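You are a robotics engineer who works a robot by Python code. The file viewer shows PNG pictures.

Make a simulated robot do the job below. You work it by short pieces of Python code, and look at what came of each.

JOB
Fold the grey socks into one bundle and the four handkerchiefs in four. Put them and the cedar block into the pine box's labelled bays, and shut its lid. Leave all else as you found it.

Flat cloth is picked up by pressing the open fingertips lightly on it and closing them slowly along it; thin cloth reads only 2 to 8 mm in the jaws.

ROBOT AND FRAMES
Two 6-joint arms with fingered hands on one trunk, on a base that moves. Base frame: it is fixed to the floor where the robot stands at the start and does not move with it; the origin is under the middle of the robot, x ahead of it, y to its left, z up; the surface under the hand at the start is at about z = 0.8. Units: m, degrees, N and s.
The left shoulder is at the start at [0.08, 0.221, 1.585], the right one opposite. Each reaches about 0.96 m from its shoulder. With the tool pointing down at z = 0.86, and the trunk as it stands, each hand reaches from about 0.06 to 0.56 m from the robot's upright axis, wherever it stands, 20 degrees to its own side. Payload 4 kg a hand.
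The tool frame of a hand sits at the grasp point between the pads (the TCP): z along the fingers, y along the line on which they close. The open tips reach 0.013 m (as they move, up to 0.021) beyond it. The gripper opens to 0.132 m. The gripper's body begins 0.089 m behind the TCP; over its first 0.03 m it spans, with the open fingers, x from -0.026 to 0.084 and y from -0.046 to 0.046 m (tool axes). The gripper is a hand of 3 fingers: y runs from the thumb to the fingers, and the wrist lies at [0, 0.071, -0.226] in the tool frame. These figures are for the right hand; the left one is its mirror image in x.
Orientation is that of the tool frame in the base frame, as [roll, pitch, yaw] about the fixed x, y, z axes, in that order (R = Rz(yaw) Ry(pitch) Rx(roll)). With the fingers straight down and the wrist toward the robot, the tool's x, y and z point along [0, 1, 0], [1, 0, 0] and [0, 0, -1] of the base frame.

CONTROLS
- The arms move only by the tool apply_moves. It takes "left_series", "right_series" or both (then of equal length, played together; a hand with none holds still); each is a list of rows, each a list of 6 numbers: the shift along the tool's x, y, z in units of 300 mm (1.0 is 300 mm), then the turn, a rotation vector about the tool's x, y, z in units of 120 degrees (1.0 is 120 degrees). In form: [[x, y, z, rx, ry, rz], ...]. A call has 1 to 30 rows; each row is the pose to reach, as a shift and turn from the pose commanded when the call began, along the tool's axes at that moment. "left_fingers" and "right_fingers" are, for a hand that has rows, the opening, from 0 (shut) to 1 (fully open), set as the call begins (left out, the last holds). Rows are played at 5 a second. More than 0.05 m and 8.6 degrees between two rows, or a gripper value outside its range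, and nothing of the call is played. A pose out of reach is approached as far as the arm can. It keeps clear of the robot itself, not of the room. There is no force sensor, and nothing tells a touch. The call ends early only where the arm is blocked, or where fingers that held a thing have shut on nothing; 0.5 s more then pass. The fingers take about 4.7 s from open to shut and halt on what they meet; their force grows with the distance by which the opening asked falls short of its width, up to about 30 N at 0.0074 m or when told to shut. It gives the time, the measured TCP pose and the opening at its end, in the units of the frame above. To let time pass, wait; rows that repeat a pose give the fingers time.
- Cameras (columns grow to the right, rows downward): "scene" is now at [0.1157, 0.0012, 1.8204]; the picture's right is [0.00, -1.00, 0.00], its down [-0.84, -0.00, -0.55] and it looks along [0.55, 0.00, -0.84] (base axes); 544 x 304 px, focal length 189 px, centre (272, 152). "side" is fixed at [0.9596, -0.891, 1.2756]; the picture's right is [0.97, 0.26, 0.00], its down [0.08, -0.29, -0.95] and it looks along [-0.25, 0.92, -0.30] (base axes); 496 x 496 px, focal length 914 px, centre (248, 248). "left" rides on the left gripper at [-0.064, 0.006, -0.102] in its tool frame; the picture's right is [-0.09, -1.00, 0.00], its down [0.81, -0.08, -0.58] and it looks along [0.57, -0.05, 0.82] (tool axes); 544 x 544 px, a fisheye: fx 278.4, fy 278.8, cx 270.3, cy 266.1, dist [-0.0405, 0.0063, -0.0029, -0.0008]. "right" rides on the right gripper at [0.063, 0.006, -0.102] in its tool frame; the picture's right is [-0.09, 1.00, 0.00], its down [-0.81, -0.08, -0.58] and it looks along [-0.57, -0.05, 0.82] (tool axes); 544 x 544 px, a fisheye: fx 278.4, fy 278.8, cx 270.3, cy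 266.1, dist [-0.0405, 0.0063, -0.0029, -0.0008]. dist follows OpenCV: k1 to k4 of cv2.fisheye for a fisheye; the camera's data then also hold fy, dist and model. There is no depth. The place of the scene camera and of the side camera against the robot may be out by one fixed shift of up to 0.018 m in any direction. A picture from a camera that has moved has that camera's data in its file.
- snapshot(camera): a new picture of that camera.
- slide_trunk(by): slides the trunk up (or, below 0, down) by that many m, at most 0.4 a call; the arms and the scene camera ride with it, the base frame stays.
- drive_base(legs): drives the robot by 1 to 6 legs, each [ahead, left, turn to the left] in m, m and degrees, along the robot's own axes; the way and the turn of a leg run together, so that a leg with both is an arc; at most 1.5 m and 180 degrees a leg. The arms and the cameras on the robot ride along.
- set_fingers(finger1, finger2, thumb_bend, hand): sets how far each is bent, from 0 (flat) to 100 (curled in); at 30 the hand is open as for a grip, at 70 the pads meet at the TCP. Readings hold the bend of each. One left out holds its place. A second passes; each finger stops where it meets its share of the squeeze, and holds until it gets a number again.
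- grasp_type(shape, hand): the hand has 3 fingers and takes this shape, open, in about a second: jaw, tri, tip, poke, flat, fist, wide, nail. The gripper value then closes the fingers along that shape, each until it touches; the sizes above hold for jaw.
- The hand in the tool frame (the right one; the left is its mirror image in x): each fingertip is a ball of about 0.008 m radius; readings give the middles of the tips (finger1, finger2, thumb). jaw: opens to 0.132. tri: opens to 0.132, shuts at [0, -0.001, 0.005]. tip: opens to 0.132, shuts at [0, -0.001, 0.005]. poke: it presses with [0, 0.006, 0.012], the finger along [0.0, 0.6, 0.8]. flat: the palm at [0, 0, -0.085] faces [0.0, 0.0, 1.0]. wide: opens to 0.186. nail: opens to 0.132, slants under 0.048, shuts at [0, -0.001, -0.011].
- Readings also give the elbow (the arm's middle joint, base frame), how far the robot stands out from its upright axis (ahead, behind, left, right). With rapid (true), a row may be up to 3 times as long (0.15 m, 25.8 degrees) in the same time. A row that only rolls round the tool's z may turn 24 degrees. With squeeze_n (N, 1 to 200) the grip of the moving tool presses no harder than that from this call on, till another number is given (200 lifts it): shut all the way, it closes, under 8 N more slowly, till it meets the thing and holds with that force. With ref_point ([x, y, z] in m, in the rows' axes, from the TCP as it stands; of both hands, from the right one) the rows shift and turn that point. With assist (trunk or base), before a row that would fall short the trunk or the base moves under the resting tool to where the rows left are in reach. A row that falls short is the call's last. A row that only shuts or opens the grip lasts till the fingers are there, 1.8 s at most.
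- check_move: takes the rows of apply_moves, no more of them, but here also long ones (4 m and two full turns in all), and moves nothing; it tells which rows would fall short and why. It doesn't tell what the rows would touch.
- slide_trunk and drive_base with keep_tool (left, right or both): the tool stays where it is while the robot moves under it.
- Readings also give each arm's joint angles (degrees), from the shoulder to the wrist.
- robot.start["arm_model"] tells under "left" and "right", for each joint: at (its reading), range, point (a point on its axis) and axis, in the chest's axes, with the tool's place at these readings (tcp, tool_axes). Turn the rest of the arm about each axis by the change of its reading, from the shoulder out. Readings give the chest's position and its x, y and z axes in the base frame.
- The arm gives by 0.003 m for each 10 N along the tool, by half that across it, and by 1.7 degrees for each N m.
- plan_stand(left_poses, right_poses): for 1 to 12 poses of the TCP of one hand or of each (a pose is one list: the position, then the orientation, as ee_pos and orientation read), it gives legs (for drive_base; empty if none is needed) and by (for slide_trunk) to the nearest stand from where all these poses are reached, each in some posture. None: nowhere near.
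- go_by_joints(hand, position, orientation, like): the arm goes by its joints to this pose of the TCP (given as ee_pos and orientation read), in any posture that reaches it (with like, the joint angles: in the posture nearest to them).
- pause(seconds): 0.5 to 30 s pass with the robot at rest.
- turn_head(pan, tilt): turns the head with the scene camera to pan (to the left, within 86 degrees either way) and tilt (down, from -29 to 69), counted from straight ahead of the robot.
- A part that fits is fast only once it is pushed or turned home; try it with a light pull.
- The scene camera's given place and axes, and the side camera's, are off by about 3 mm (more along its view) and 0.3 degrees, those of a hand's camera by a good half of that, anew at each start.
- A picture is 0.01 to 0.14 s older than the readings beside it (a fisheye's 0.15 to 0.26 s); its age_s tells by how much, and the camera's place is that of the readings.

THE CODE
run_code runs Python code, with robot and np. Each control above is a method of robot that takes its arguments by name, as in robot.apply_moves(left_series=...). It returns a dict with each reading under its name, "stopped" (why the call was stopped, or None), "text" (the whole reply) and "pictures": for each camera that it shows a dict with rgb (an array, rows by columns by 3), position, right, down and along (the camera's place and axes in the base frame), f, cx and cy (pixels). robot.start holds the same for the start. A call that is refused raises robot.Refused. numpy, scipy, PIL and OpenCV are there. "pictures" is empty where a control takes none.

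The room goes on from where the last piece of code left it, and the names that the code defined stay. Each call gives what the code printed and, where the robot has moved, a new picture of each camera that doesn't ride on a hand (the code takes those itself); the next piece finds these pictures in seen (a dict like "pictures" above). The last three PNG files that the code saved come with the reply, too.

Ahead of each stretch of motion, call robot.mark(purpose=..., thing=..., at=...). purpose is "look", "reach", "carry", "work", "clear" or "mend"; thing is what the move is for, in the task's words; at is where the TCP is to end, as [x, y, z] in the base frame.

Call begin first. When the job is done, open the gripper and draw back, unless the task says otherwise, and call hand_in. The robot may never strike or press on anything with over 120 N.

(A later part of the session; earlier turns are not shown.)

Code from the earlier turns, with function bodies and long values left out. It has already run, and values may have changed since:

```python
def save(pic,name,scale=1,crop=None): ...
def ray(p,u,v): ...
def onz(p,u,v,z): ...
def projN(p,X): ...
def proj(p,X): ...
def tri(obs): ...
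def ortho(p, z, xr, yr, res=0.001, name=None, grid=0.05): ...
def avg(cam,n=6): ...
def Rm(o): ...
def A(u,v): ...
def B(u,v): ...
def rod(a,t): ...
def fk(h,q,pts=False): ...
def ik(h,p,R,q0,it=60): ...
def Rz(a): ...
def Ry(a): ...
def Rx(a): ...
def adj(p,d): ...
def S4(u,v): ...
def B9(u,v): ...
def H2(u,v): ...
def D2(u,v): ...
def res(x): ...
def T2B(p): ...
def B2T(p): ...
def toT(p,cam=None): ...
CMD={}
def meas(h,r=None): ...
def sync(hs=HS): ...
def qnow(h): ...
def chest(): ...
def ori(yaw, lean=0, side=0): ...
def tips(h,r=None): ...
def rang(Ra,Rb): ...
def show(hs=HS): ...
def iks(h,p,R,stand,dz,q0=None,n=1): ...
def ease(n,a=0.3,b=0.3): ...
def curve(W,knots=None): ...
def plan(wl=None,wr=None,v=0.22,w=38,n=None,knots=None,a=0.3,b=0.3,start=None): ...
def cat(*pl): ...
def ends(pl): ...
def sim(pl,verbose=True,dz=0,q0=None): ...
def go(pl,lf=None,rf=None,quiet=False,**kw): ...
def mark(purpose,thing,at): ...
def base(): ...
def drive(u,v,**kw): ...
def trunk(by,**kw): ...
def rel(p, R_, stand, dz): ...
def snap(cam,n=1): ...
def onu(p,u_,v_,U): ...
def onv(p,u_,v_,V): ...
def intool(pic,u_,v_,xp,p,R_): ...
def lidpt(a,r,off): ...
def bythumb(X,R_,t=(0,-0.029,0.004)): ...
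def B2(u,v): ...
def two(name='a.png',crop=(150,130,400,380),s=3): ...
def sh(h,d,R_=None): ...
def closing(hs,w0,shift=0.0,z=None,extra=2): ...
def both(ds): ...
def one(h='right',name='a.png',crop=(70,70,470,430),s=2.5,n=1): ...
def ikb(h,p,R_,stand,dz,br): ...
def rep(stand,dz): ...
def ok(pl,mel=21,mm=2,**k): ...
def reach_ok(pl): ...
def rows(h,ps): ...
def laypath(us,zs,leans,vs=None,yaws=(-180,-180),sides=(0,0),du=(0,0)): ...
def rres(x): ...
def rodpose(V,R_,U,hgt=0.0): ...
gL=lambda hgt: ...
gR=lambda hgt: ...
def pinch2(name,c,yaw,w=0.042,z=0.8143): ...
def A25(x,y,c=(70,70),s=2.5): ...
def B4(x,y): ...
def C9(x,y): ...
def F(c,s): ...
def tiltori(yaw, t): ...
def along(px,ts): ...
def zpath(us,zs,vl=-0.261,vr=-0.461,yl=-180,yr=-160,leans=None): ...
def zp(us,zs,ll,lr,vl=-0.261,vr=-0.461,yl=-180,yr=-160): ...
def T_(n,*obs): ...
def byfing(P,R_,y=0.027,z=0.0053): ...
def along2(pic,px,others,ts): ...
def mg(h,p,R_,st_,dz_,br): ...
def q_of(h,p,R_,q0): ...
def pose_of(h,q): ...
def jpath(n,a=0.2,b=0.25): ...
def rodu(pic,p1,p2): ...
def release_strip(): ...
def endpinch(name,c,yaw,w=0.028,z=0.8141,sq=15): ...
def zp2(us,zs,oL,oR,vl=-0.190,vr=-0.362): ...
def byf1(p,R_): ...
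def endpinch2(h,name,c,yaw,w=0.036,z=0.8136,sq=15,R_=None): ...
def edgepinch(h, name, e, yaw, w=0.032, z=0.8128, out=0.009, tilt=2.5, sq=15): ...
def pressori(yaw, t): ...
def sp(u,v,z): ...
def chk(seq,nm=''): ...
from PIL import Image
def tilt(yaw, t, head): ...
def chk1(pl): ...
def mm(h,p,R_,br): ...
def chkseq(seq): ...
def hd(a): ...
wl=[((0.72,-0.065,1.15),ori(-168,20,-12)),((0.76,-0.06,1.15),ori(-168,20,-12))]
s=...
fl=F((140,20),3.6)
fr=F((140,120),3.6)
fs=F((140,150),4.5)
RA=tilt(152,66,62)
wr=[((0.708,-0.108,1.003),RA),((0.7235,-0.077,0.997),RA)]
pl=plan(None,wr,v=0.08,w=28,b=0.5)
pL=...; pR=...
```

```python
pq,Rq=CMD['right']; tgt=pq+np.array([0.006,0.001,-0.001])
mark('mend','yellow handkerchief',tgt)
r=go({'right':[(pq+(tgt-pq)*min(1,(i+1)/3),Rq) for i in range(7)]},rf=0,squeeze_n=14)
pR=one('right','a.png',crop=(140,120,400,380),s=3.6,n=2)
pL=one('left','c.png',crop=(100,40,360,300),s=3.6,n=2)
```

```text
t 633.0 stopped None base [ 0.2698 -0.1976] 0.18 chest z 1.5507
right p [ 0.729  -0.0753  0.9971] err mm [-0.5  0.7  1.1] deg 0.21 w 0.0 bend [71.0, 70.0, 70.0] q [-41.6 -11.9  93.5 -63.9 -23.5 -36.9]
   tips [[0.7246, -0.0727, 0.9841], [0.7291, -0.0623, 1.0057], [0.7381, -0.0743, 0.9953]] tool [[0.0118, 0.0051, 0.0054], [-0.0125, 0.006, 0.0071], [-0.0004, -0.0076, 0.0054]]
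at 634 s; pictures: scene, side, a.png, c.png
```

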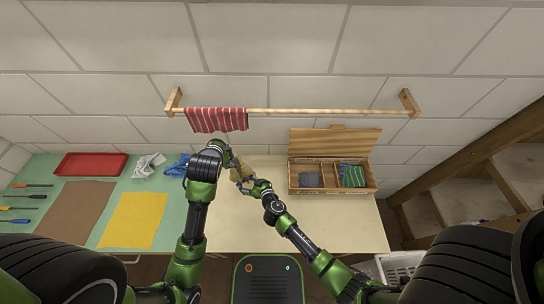

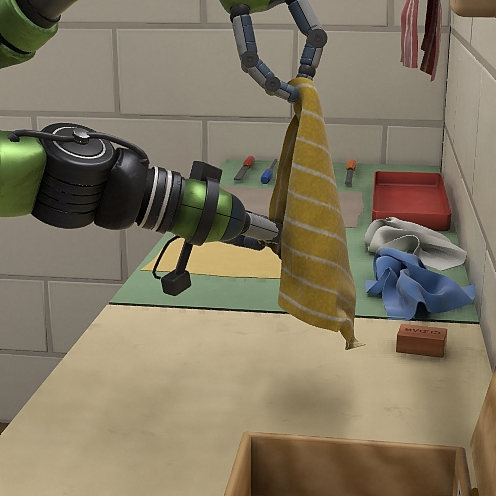

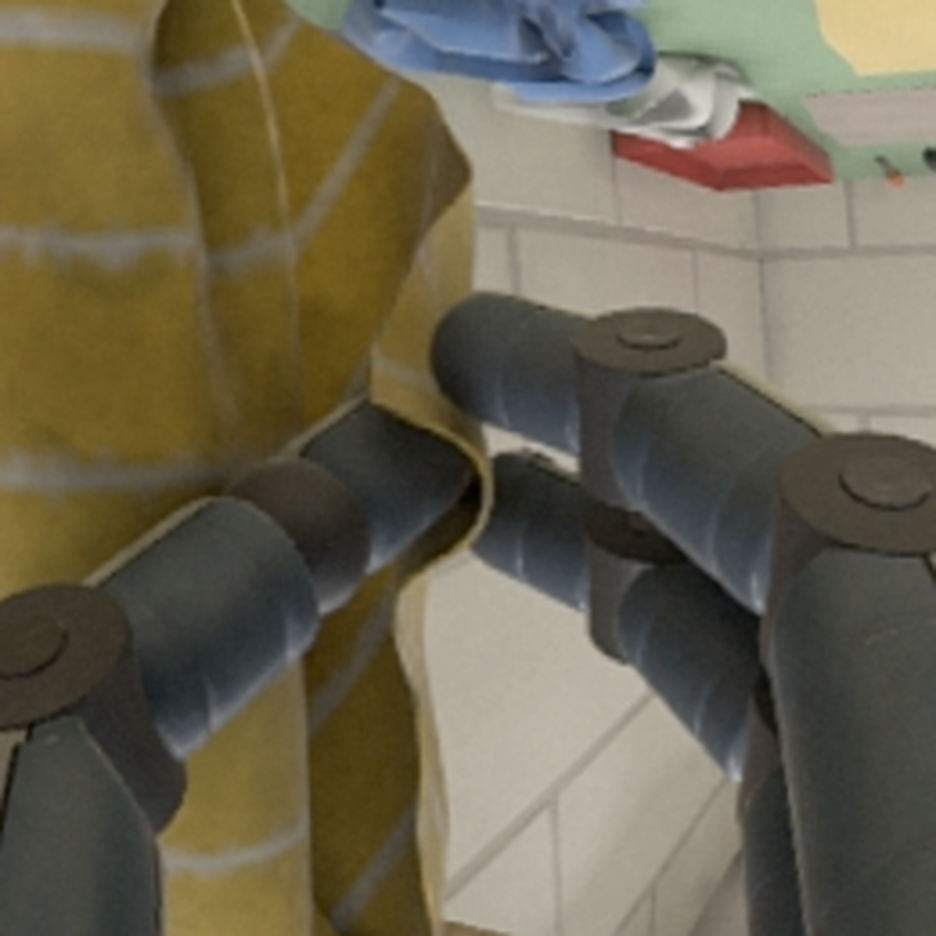

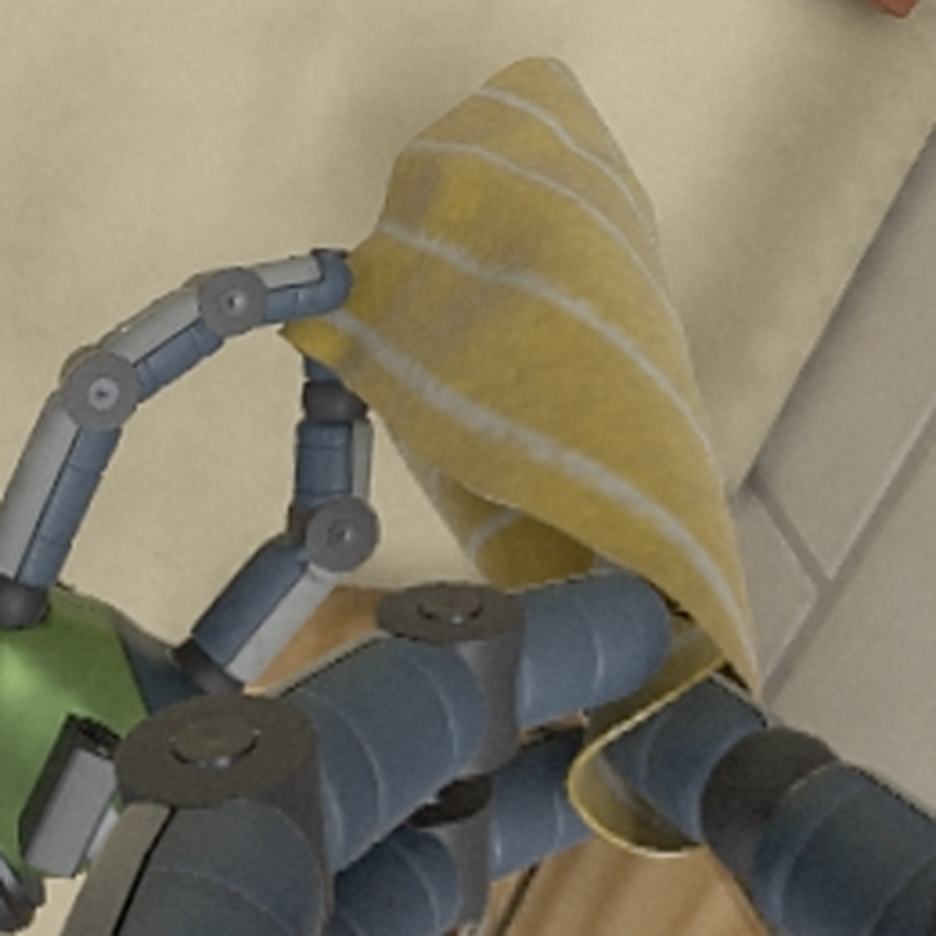

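```python
c0=np.array([0.66,-0.15,0]); e_=hd(25); a_=hd(115); Z=np.array([0,0,1.])
HL=c0+0.165*e_+0.1*a_+Z*1.05; HR=c0+0.165*e_-0.1*a_+Z*1.05
ys=(-130,-90,-50,-10,30,70,112,158); ts=(34,47,52,52,48,40,28,16)
wl=[];wr=[]
pl0=CMD['left'][0]; pr0=CMD['right'][0]
for i,(y,t) in enumerate(zip(ys,ts)):
    k=(i+1)/8
    pL_=pl0+(HL-pl0)*np.array([k,k**1.6,k**1.1]); pR_=pr0+(HR-pr0)*np.array([k**1.3,min(1,k*1.5)**0.9,k**0.9])
    wl.append((pL_,tilt(y,t,-15+10*k)))
    wr.append((pR_,tilt(152+32*k,66-48*k,62-22*k)))
pl=plan(wl,wr,v=0.2,w=105,a=0.15,b=0.2,knots=np.linspace(0,1,9))
print(len(pl['left']),[round(float(np.linalg.norm(a[0]-b[0])),3) for a,b in zip(pl['left'],pl['right'])])
print(ok(pl),chk1(pl))
```

```text
20 [0.156, 0.151, 0.145, 0.139, 0.135, 0.132, 0.131, 0.131, 0.134, 0.139, 0.147, 0.154, 0.16, 0.166, 0.172, 0.179, 0.186, 0.193, 0.198, 0.2]
sim left n 20 margin 9 (10, array([  -2.,  -11.,  127.,   15., -106.,   13.])) max joint step 21 err 0.0001 end [  4. -12. 120.  22. -57. 149.]
sim right n 20 margin 23 (19, array([ -28.,    9.,   98.,  -15.,  -53., -149.])) max joint step 8 err 0.0001 end [ -28.    9.   98.  -15.  -53. -149.]
True (True, 'every row is in reach left fingertips at the last pose, as now bent (base frame): [[0.763, 0.113, 1.047], [0.753, 0.091, 1.043], [0.767, 0.099, 1.048]] right fingertips at the last pose, as now bent (')
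at 634 s; pictures: scene, side
```

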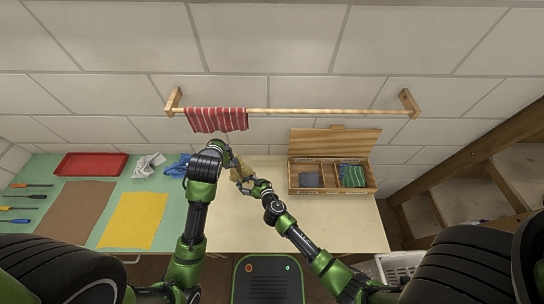

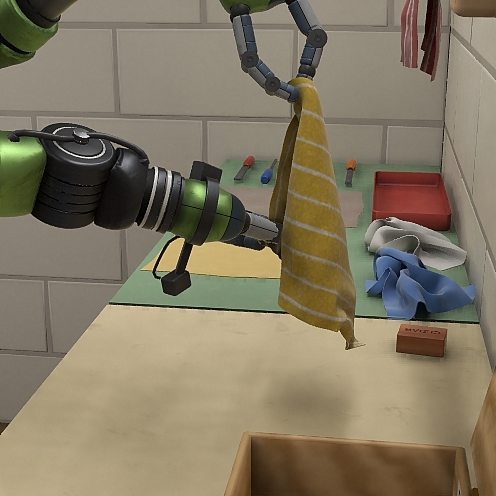

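```python
mark('mend','yellow handkerchief',HL)
r=go(pl,rapid=True,squeeze_n=18)
two('a.png',crop=(120,90,420,390),s=2.2)
s=snap('side',2); Image.fromarray(s['rgb']).resize((992,992),Image.LANCZOS).save('b.png')
s2=snap('scene',4); Image.fromarray(s2['rgb'][130:230,190:310]).resize((1080,900),Image.LANCZOS).save('c.png')
```

```text
t 638.3 stopped None base [ 0.2698 -0.1976] 0.18 chest z 1.5507
left p [0.7672 0.011  1.0505] err mm [-0.1  0.6  0.5] deg 0.35 w 0.0 bend [72.0, 71.0, 70.0] q [  3.6 -12.8 121.3  21.1 -56.6 149.5]
   tips [[0.7707, 0.023, 1.0461], [0.7593, 0.0019, 1.0421], [0.7731, 0.0089, 1.0485]] tool [[-0.0121, 0.0025, 0.005], [0.012, 0.0059, 0.006], [-0.0001, -0.0055, 0.0036]]
right p [ 0.8508 -0.1703  1.0515] err mm [-1.   0.6  1.5] deg 0.27 w 0.0 bend [71.0, 70.0, 70.0] q [ -27.8    7.9   99.3  -15.2  -53.7 -149.1]
   tips [[0.8496, -0.1807, 1.0424], [0.8455, -0.1569, 1.0456], [0.8594, -0.1685, 1.0483]] tool [[0.0118, 0.0039, 0.0062], [-0.0125, 0.006, 0.0071], [-0.0004, -0.0076, 0.0054]]
at 639 s; pictures: scene, side, a.png, b.png, c.png
```

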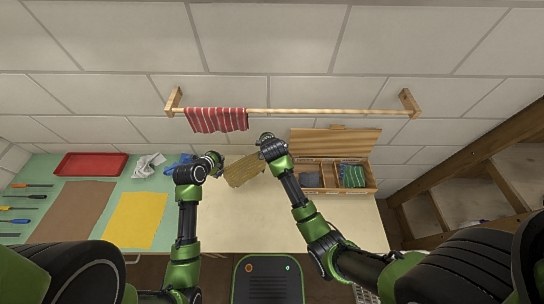

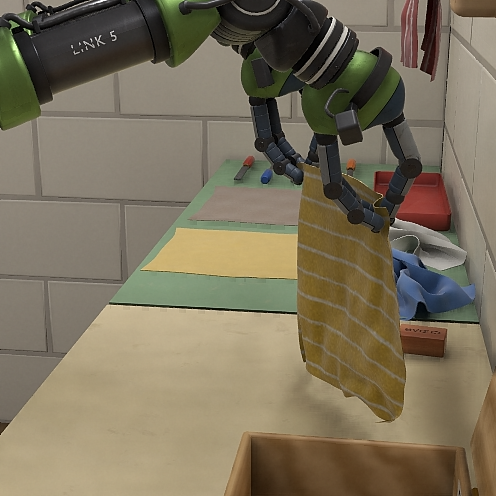

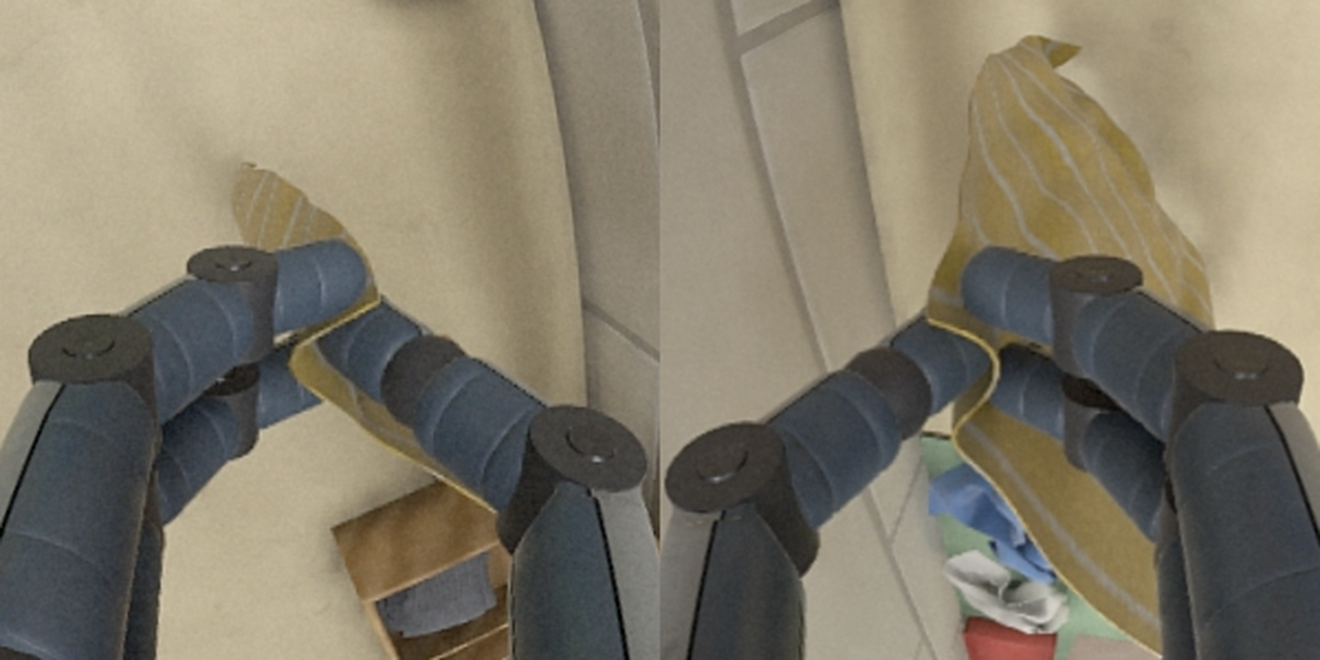

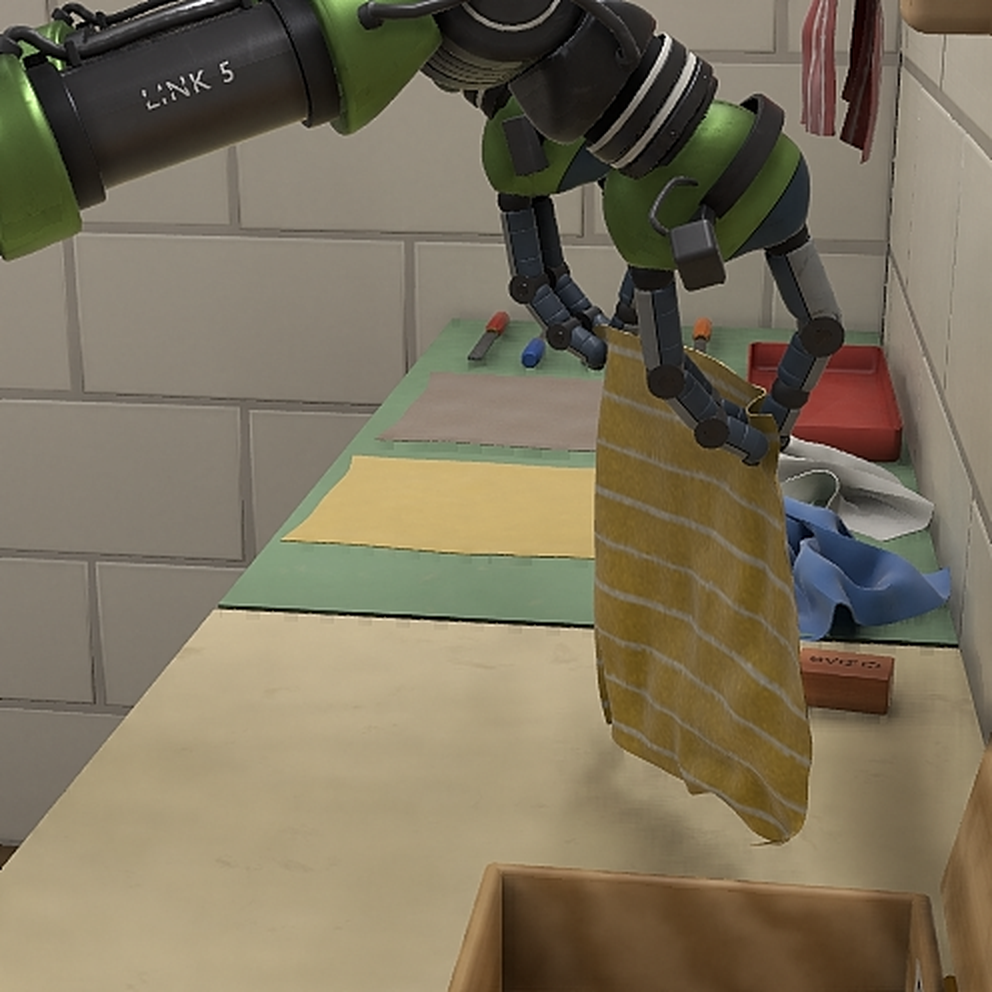

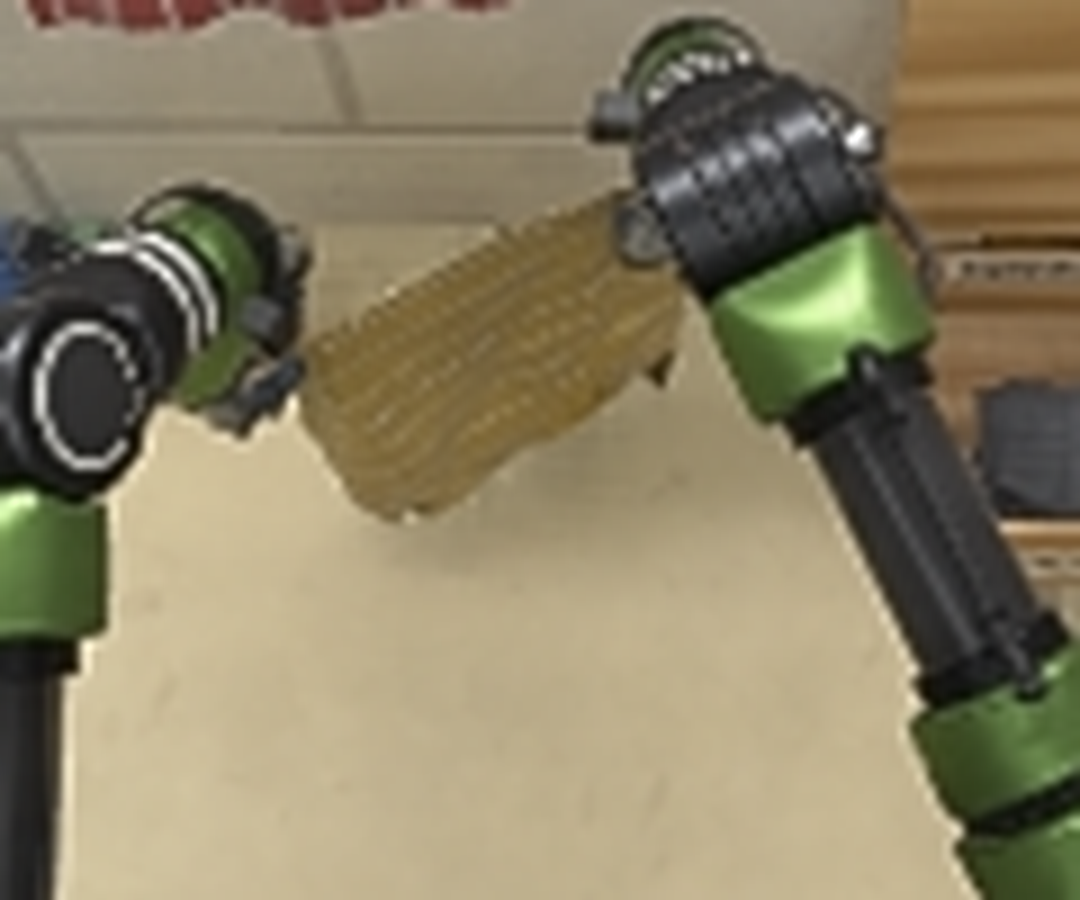

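```python
def sp_(s_,z,half=0.101): return c0+s_*e_+half*a_+Z*z, c0+s_*e_-half*a_+Z*z
W=[(0.152,1.024,158,14,184,16),(0.10,1.008,156,12,184,13),(0.04,0.975,154,9,184,10),(-0.03,0.91,152,5,184,6),(-0.075,0.857,150,2,184,3),(-0.104,0.831,150,0,184,0)]
wl=[(sp_(s_,z)[0],ori(yl,ll,-8)) for s_,z,yl,ll,yr,lr in W]
wr=[(sp_(s_,z)[1],ori(yr,lr,10)) for s_,z,yl,ll,yr,lr in W]
pl=plan(wl,wr,v=0.11,w=30,a=0.2,b=0.3)
if ok(pl) and reach_ok(pl):
    mark('work','yellow handkerchief',wl[-1][0])
    r=go(pl)
    two('a.png',crop=(120,90,420,390),s=2.2)
    s=snap('side',2); Image.fromarray(s['rgb'][200:496,60:440]).resize((1140,888),Image.LANCZOS).save('b.png')
    s2=snap('scene',6); ortho(s2,0.803,(0.45,0.9),(-0.4,0.1),0.0005,'c.png')
```

```text
sim left n 24 margin 5 (23, array([-27., -33., 100.,  17., -24., 167.])) max joint step 4 err 0.0000 end [-27. -33. 100.  17. -24. 167.]
sim right n 24 margin 24 (0, array([ -28.,    8.,   98.,  -16.,  -53., -148.])) max joint step 3 err 0.0001 end [ -25.  -22.   95.  -12.  -32. -147.]
t 644.9 stopped None base [ 0.2698 -0.1976] 0.18 chest z 1.5507
left p [ 0.5226 -0.1019  0.8304] err mm [-0.5  0.5 -0.6] deg 0.40 w 0.0 bend [72.0, 71.0, 70.0] q [-28.3 -33.5 100.6  15.3 -23.5 169.2]
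   tips [[0.5265, -0.0909, 0.8239], [0.5115, -0.1101, 0.8254], [0.5274, -0.105, 0.8272]] tool [[-0.0121, 0.0025, 0.005], [0.012, 0.0059, 0.006], [-0.0001, -0.0055, 0.0036]]
right p [ 0.6085 -0.2844  0.8313] err mm [0.1 1.1 0.3] deg 0.23 w 0.0 bend [71.0, 70.0, 70.0] q [ -25.7  -22.5   95.3  -13.   -32.  -146.1]
   tips [[0.6054, -0.2952, 0.8231], [0.6017, -0.2713, 0.8264], [0.6161, -0.2825, 0.8262]] tool [[0.0118, 0.0039, 0.0062], [-0.0125, 0.006, 0.0071], [-0.0004, -0.0076, 0.0054]]
at 645 s; pictures: scene, side, a.png, b.png, c.png
```

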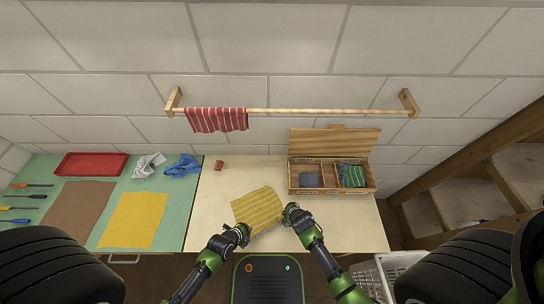

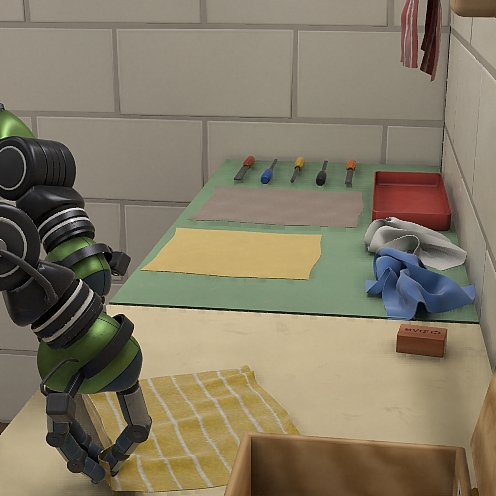

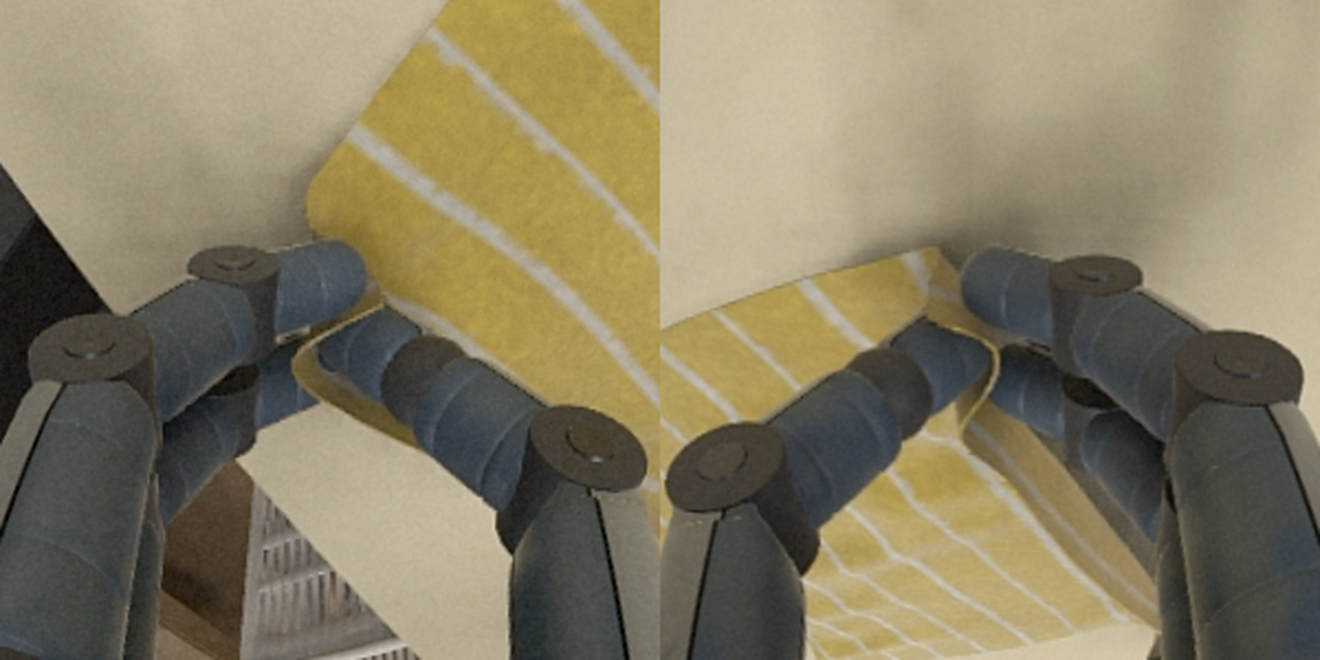

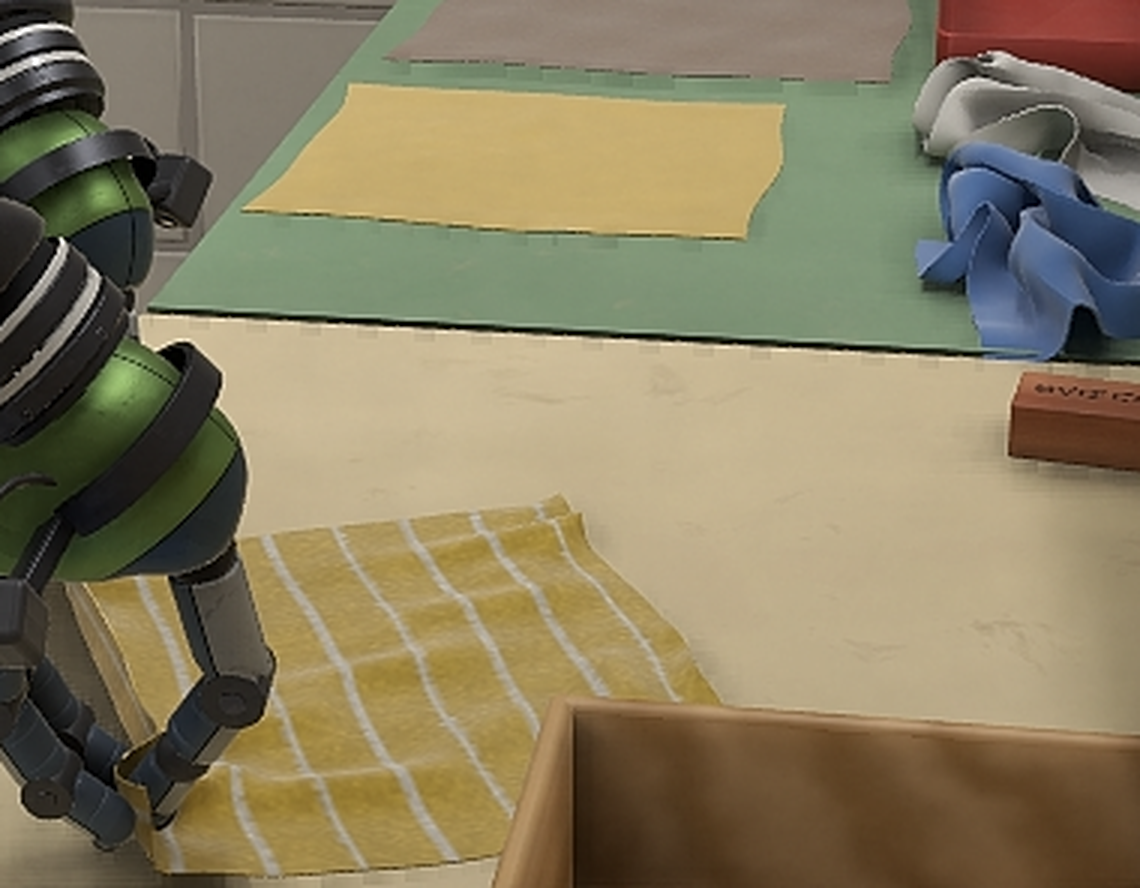

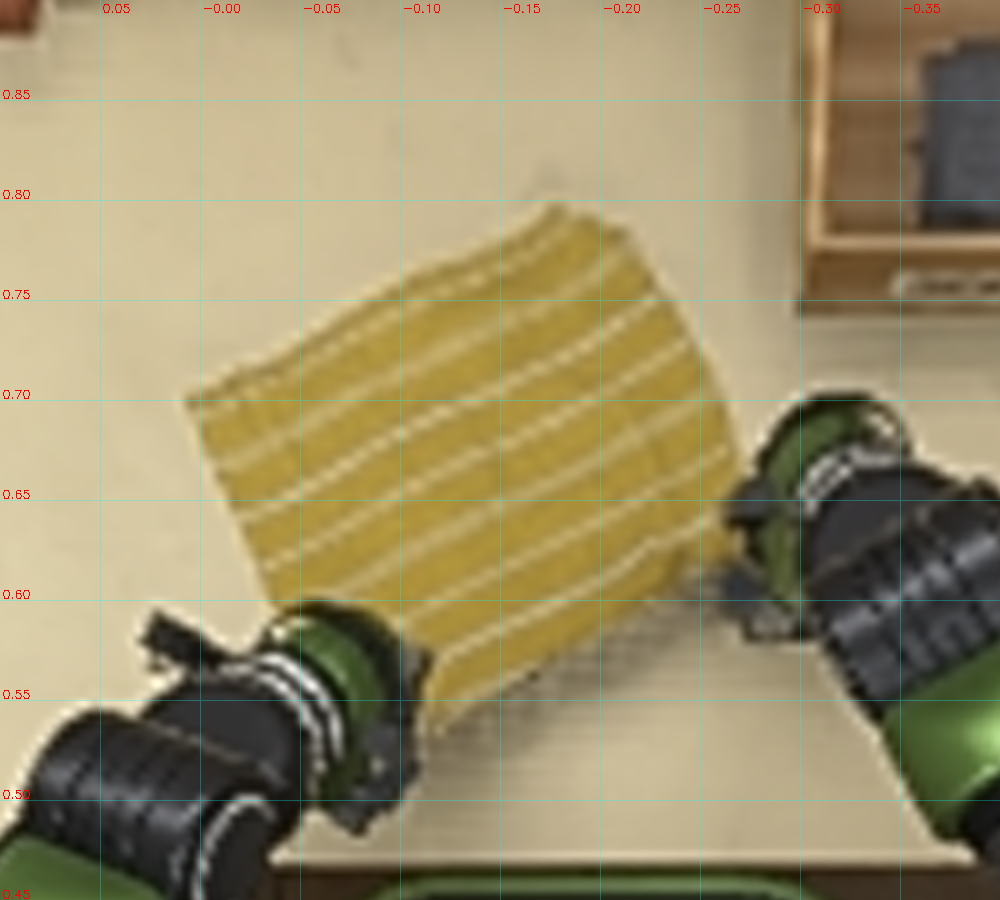

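```python
def orth2(pic,z,c,ang,sr,tr,res=0.0005,name='c.png',grid=0.02,gam=0.85):
    # rectified view: up = heading ang (s), left = ang+90 (t), origin c
    import cv2
    from PIL import ImageDraw
    S_=np.arange(sr[1],sr[0],-res); T__=np.arange(tr[1],tr[0],-res)
    P=c[None,None,:]*np.array([1,1,0])+S_[:,None,None]*hd(ang)+T__[None,:,None]*hd(ang+90)+np.array([0,0,z])
    uv=np.array(projN(pic,P.reshape(-1,3))).reshape(len(S_),len(T__),-1)[...,:2].astype(np.float32)
    im=cv2.remap(np.asarray(pic['rgb']).astype(np.uint8),uv[...,0],uv[...,1],cv2.INTER_CUBIC)
    im=Image.fromarray((255*(im/255.)**gam).astype(np.uint8)); d=ImageDraw.Draw(im,'RGBA')
    for x in np.arange(np.ceil(sr[0]/grid)*grid,sr[1],grid):
        y=(sr[1]-x)/res; d.line([(0,y),(im.size[0],y)],fill=(0,255,255,60)); d.text((2,y-10),'%.2f'%x,fill=(255,0,0,255))
    for x in np.arange(np.ceil(tr[0]/grid)*grid,tr[1],grid):
        y=(tr[1]-x)/res; d.line([(y,0),(y,im.size[1])],fill=(0,255,255,60)); d.text((y+2,2),'%.2f'%x,fill=(255,0,0,255))
    im.save(name)
s2=snap('scene',10); orth2(s2,0.803,c0,25,(-0.14,0.16),(-0.16,0.16),0.00033,'c.png')
pR=snap('right',4); orth2(pR,0.803,c0,25,(-0.14,0.16),(-0.16,0.16),0.00033,'a.png')
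pL=snap('left',4); orth2(pL,0.803,c0,25,(-0.14,0.16),(-0.16,0.16),0.00033,'b.png')
```

```text
at 645 s; pictures: c.png, a.png, b.png
```

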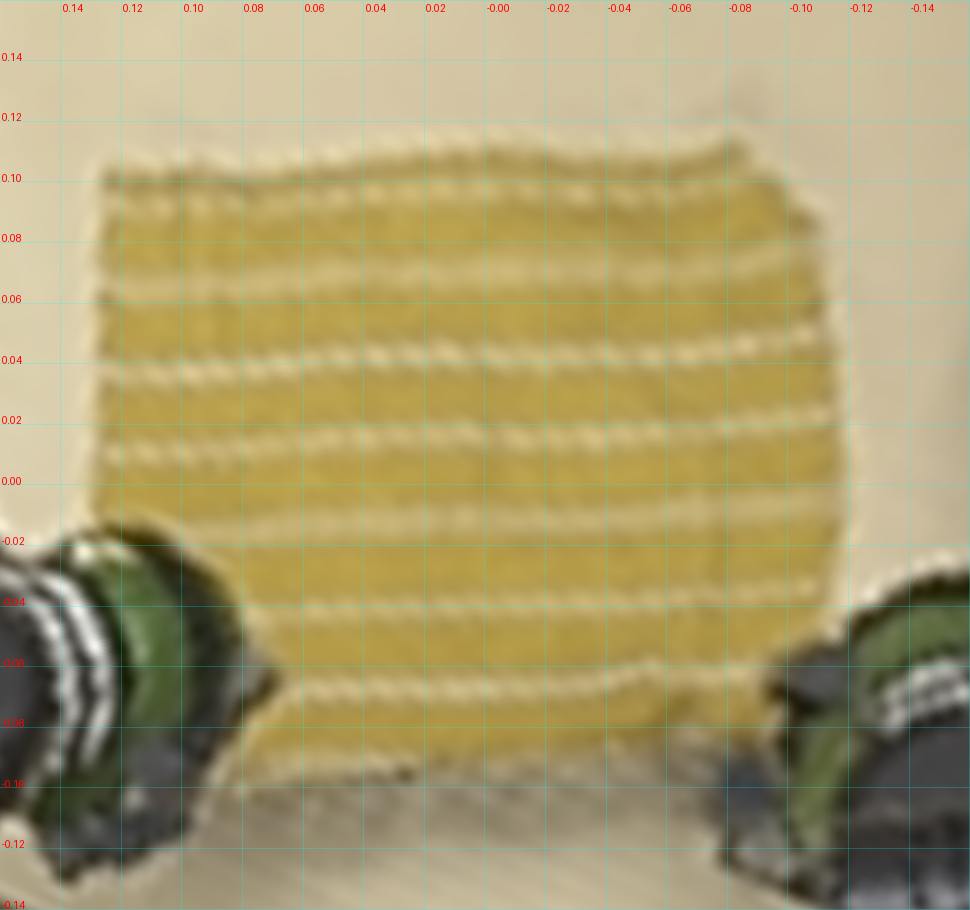

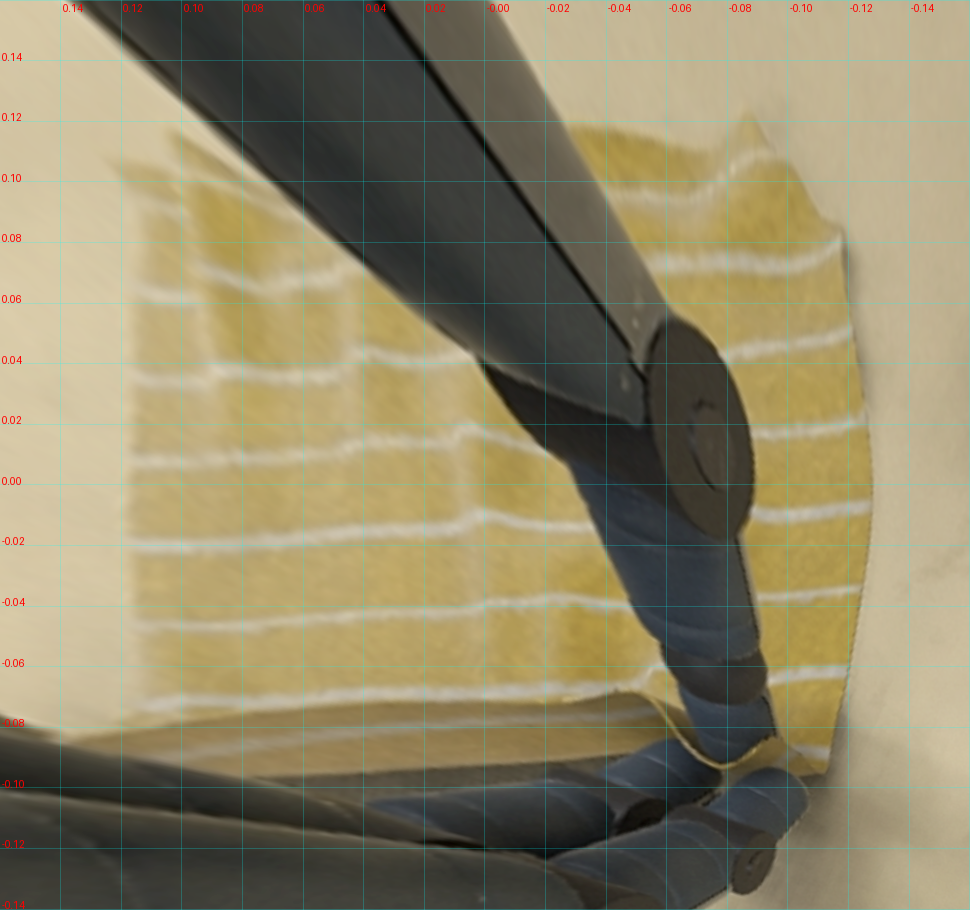

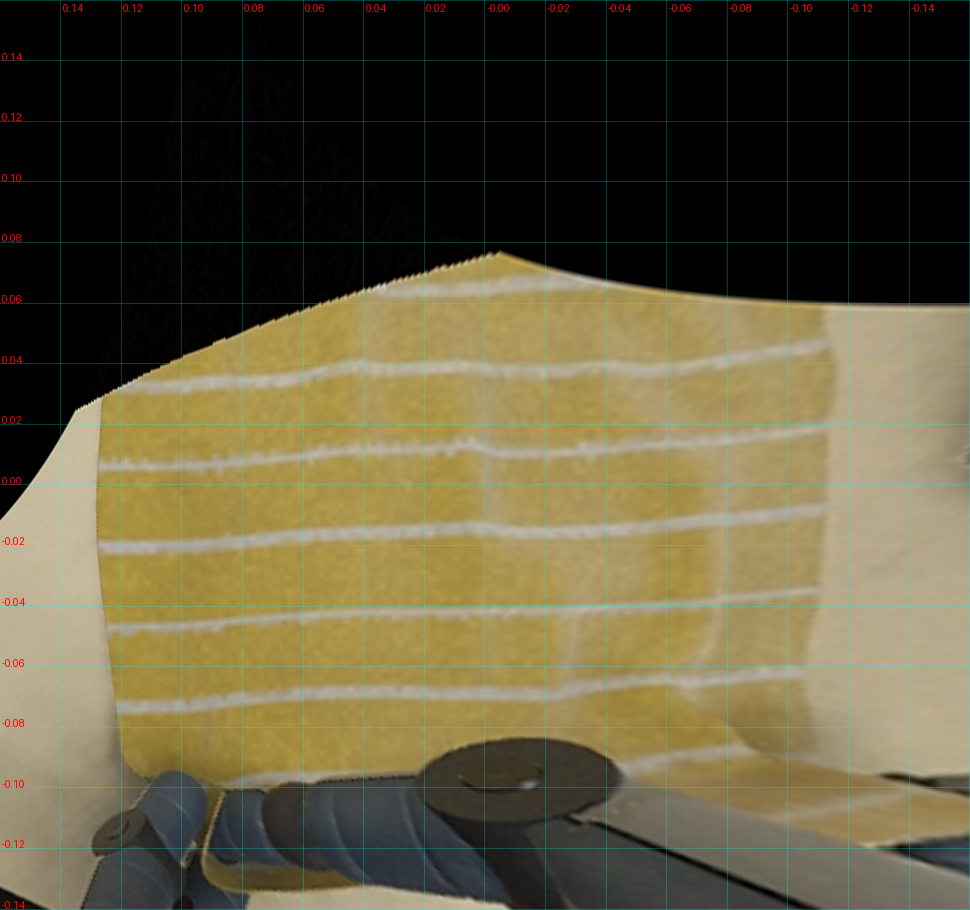

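```python
def P_st(s_,t,z): return c0+s_*e_+t*a_+Z*z
W=[(-0.075,0.868,0.25),(-0.018,0.897,0.5),(0.04,0.874,0.75),(0.078,0.826,1.0)]
wl=[(P_st(s_-0.0055*k,0.101+0.005*k,z),ori(150+6*k,0,-8+4*k)) for s_,z,k in W]
wr=[(P_st(s_+0.0055*k,-0.101+0.004*k,z),ori(184+4*k,0,10-4*k)) for s_,z,k in W]
pl=plan(wl,wr,v=0.11,w=30,a=0.25,b=0.35)
if ok(pl) and reach_ok(pl):
    mark('work','yellow handkerchief',wl[-1][0])
    r=go(pl)
    s2=snap('scene',6); orth2(s2,0.806,c0,25,(-0.08,0.16),(-0.16,0.16),0.00033,'c.png')
    pR=snap('right',3); orth2(pR,0.806,c0,25,(-0.08,0.16),(-0.16,0.16),0.00033,'a.png')
    pL=snap('left',3); orth2(pL,0.806,c0,25,(-0.08,0.16),(-0.16,0.16),0.00033,'b.png')
```

```text
sim left n 15 margin 6 (0, array([-26., -33., 101.,  18., -25., 166.])) max joint step 4 err 0.0000 end [ -0. -13.  88.  29. -40. 141.]
sim right n 15 margin 19 (7, array([ -27.,   -8.,   94.,  -10.,  -46., -153.])) max joint step 5 err 0.0000 end [ -27.    8.   65.  -14.  -33. -150.]
t 648.9 stopped None base [ 0.2698 -0.1976] 0.18 chest z 1.5507
left p [ 0.6812 -0.0224  0.8261] err mm [0.3 0.9 0.1] deg 0.30 w 0.0 bend [72.0, 71.0, 70.0] q [ -0.5 -14.   88.6  28.5 -39.8 141.2]
   tips [[0.6838, -0.0107, 0.8203], [0.6709, -0.0313, 0.8207], [0.6862, -0.0248, 0.8226]] tool [[-0.0121, 0.0025, 0.005], [0.012, 0.0059, 0.006], [-0.0001, -0.0055, 0.0036]]
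right p [ 0.7769 -0.201   0.8267] err mm [0.2 1.6 0.7] deg 0.42 w 0.0 bend [71.0, 70.0, 70.0] q [ -27.3    6.7   67.   -14.9  -33.8 -148.7]
   tips [[0.7746, -0.2125, 0.8192], [0.7693, -0.1887, 0.8209], [0.7844, -0.199, 0.8215]] tool [[0.0118, 0.0039, 0.0062], [-0.0125, 0.006, 0.0071], [-0.0004, -0.0076, 0.0054]]
at 649 s; pictures: scene, side, c.png, a.png, b.png
```

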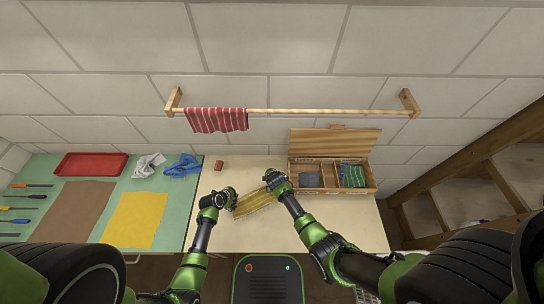

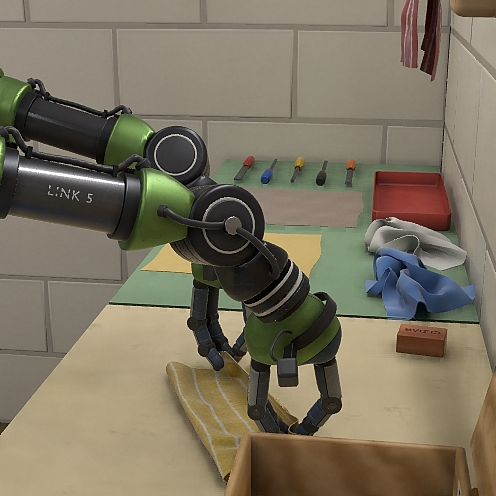

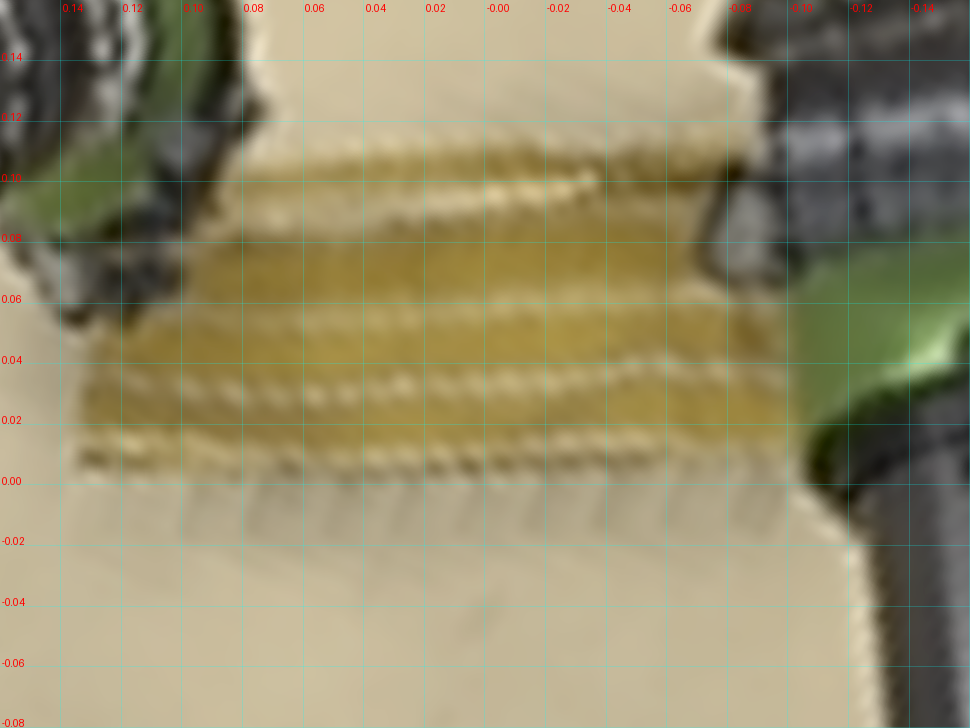

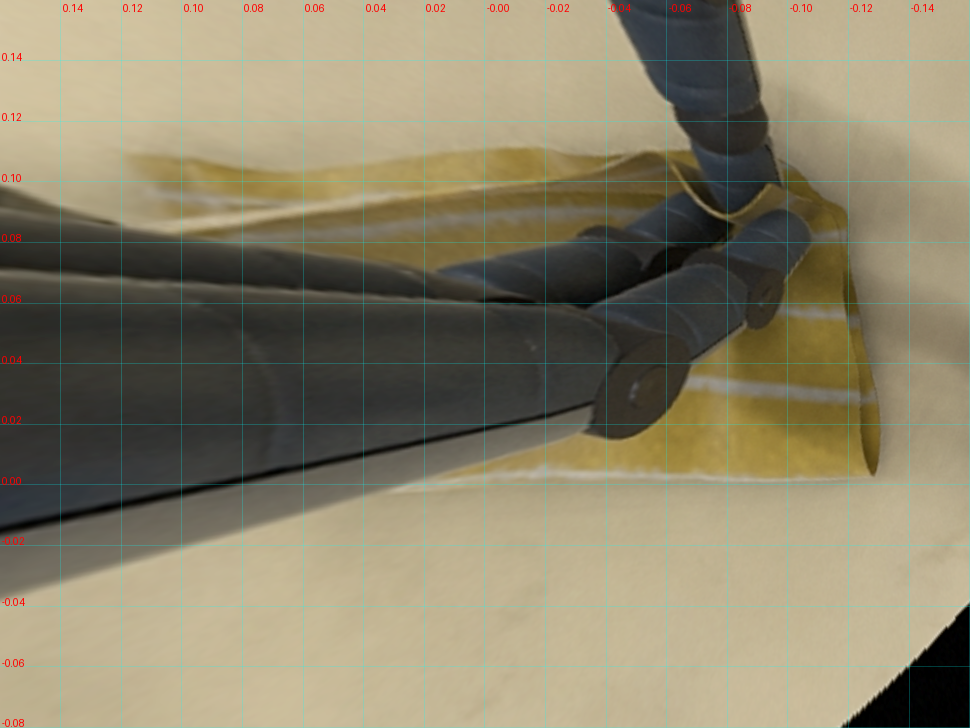

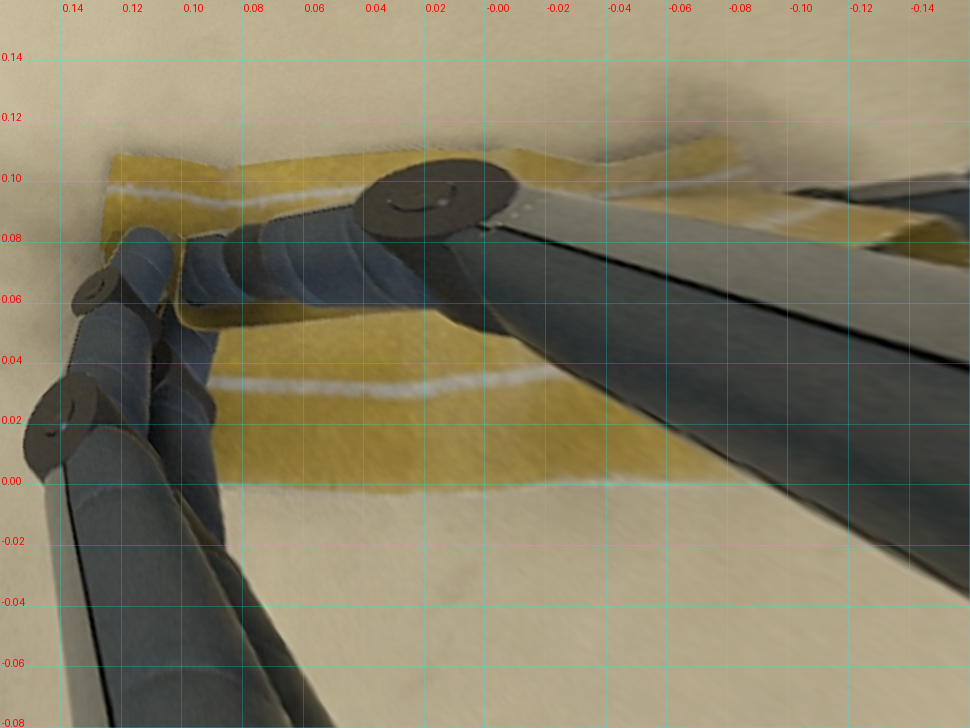

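```python
W=[(0.05,0.862),(0.005,0.888),(-0.012,0.888),(0.012,0.868),(0.04,0.845),(0.061,0.826)]
wl=[(P_st(s_-0.004,0.106,z),ori(156,0,-4)) for s_,z in W]
wr=[(P_st(s_+0.004,-0.097,z),ori(188,0,6)) for s_,z in W]
pl=plan(wl,wr,v=0.10,w=30,a=0.25,b=0.35)
if ok(pl) and reach_ok(pl):
    mark('mend','yellow handkerchief',wl[-1][0])
    r=go(pl)
    s2=snap('scene',6); orth2(s2,0.806,c0,25,(-0.08,0.16),(-0.16,0.16),0.00033,'c.png')
    pR=snap('right',3); orth2(pR,0.806,c0,25,(-0.08,0.16),(-0.16,0.16),0.00033,'a.png')
    pL=snap('left',3); orth2(pL,0.806,c0,25,(-0.08,0.16),(-0.16,0.16),0.00033,'b.png')
```

```text
sim left n 15 margin 12 (7, array([-11., -27., 108.,  17., -42., 160.])) max joint step 4 err 0.0000 end [ -2. -16.  90.  28. -39. 143.]
sim right n 15 margin 19 (5, array([ -27.,   -5.,   90.,  -12.,  -45., -153.])) max joint step 5 err 0.0000 end [ -27.    4.   70.  -14.  -34. -150.]
t 652.3 stopped None base [ 0.2698 -0.1976] 0.18 chest z 1.5507
left p [ 0.6666 -0.0287  0.826 ] err mm [-0.2  1.1 -0. ] deg 0.29 w 0.0 bend [72.0, 71.0, 70.0] q [ -1.9 -16.1  90.2  27.7 -38.8 142.9]
   tips [[0.6693, -0.017, 0.8202], [0.6564, -0.0377, 0.8206], [0.6717, -0.0311, 0.8225]] tool [[-0.0121, 0.0025, 0.005], [0.012, 0.0059, 0.006], [-0.0001, -0.0055, 0.0036]]
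right p [ 0.7598 -0.2091  0.827 ] err mm [-0.1  1.3  1. ] deg 0.35 w 0.0 bend [71.0, 70.0, 70.0] q [ -27.3    3.6   70.9  -14.   -34.5 -150. ]
   tips [[0.7577, -0.2206, 0.8195], [0.7521, -0.1969, 0.8212], [0.7673, -0.207, 0.8218]] tool [[0.0118, 0.0039, 0.0062], [-0.0125, 0.006, 0.0071], [-0.0004, -0.0076, 0.0054]]
at 652 s; pictures: scene, side, c.png, a.png, b.png
```

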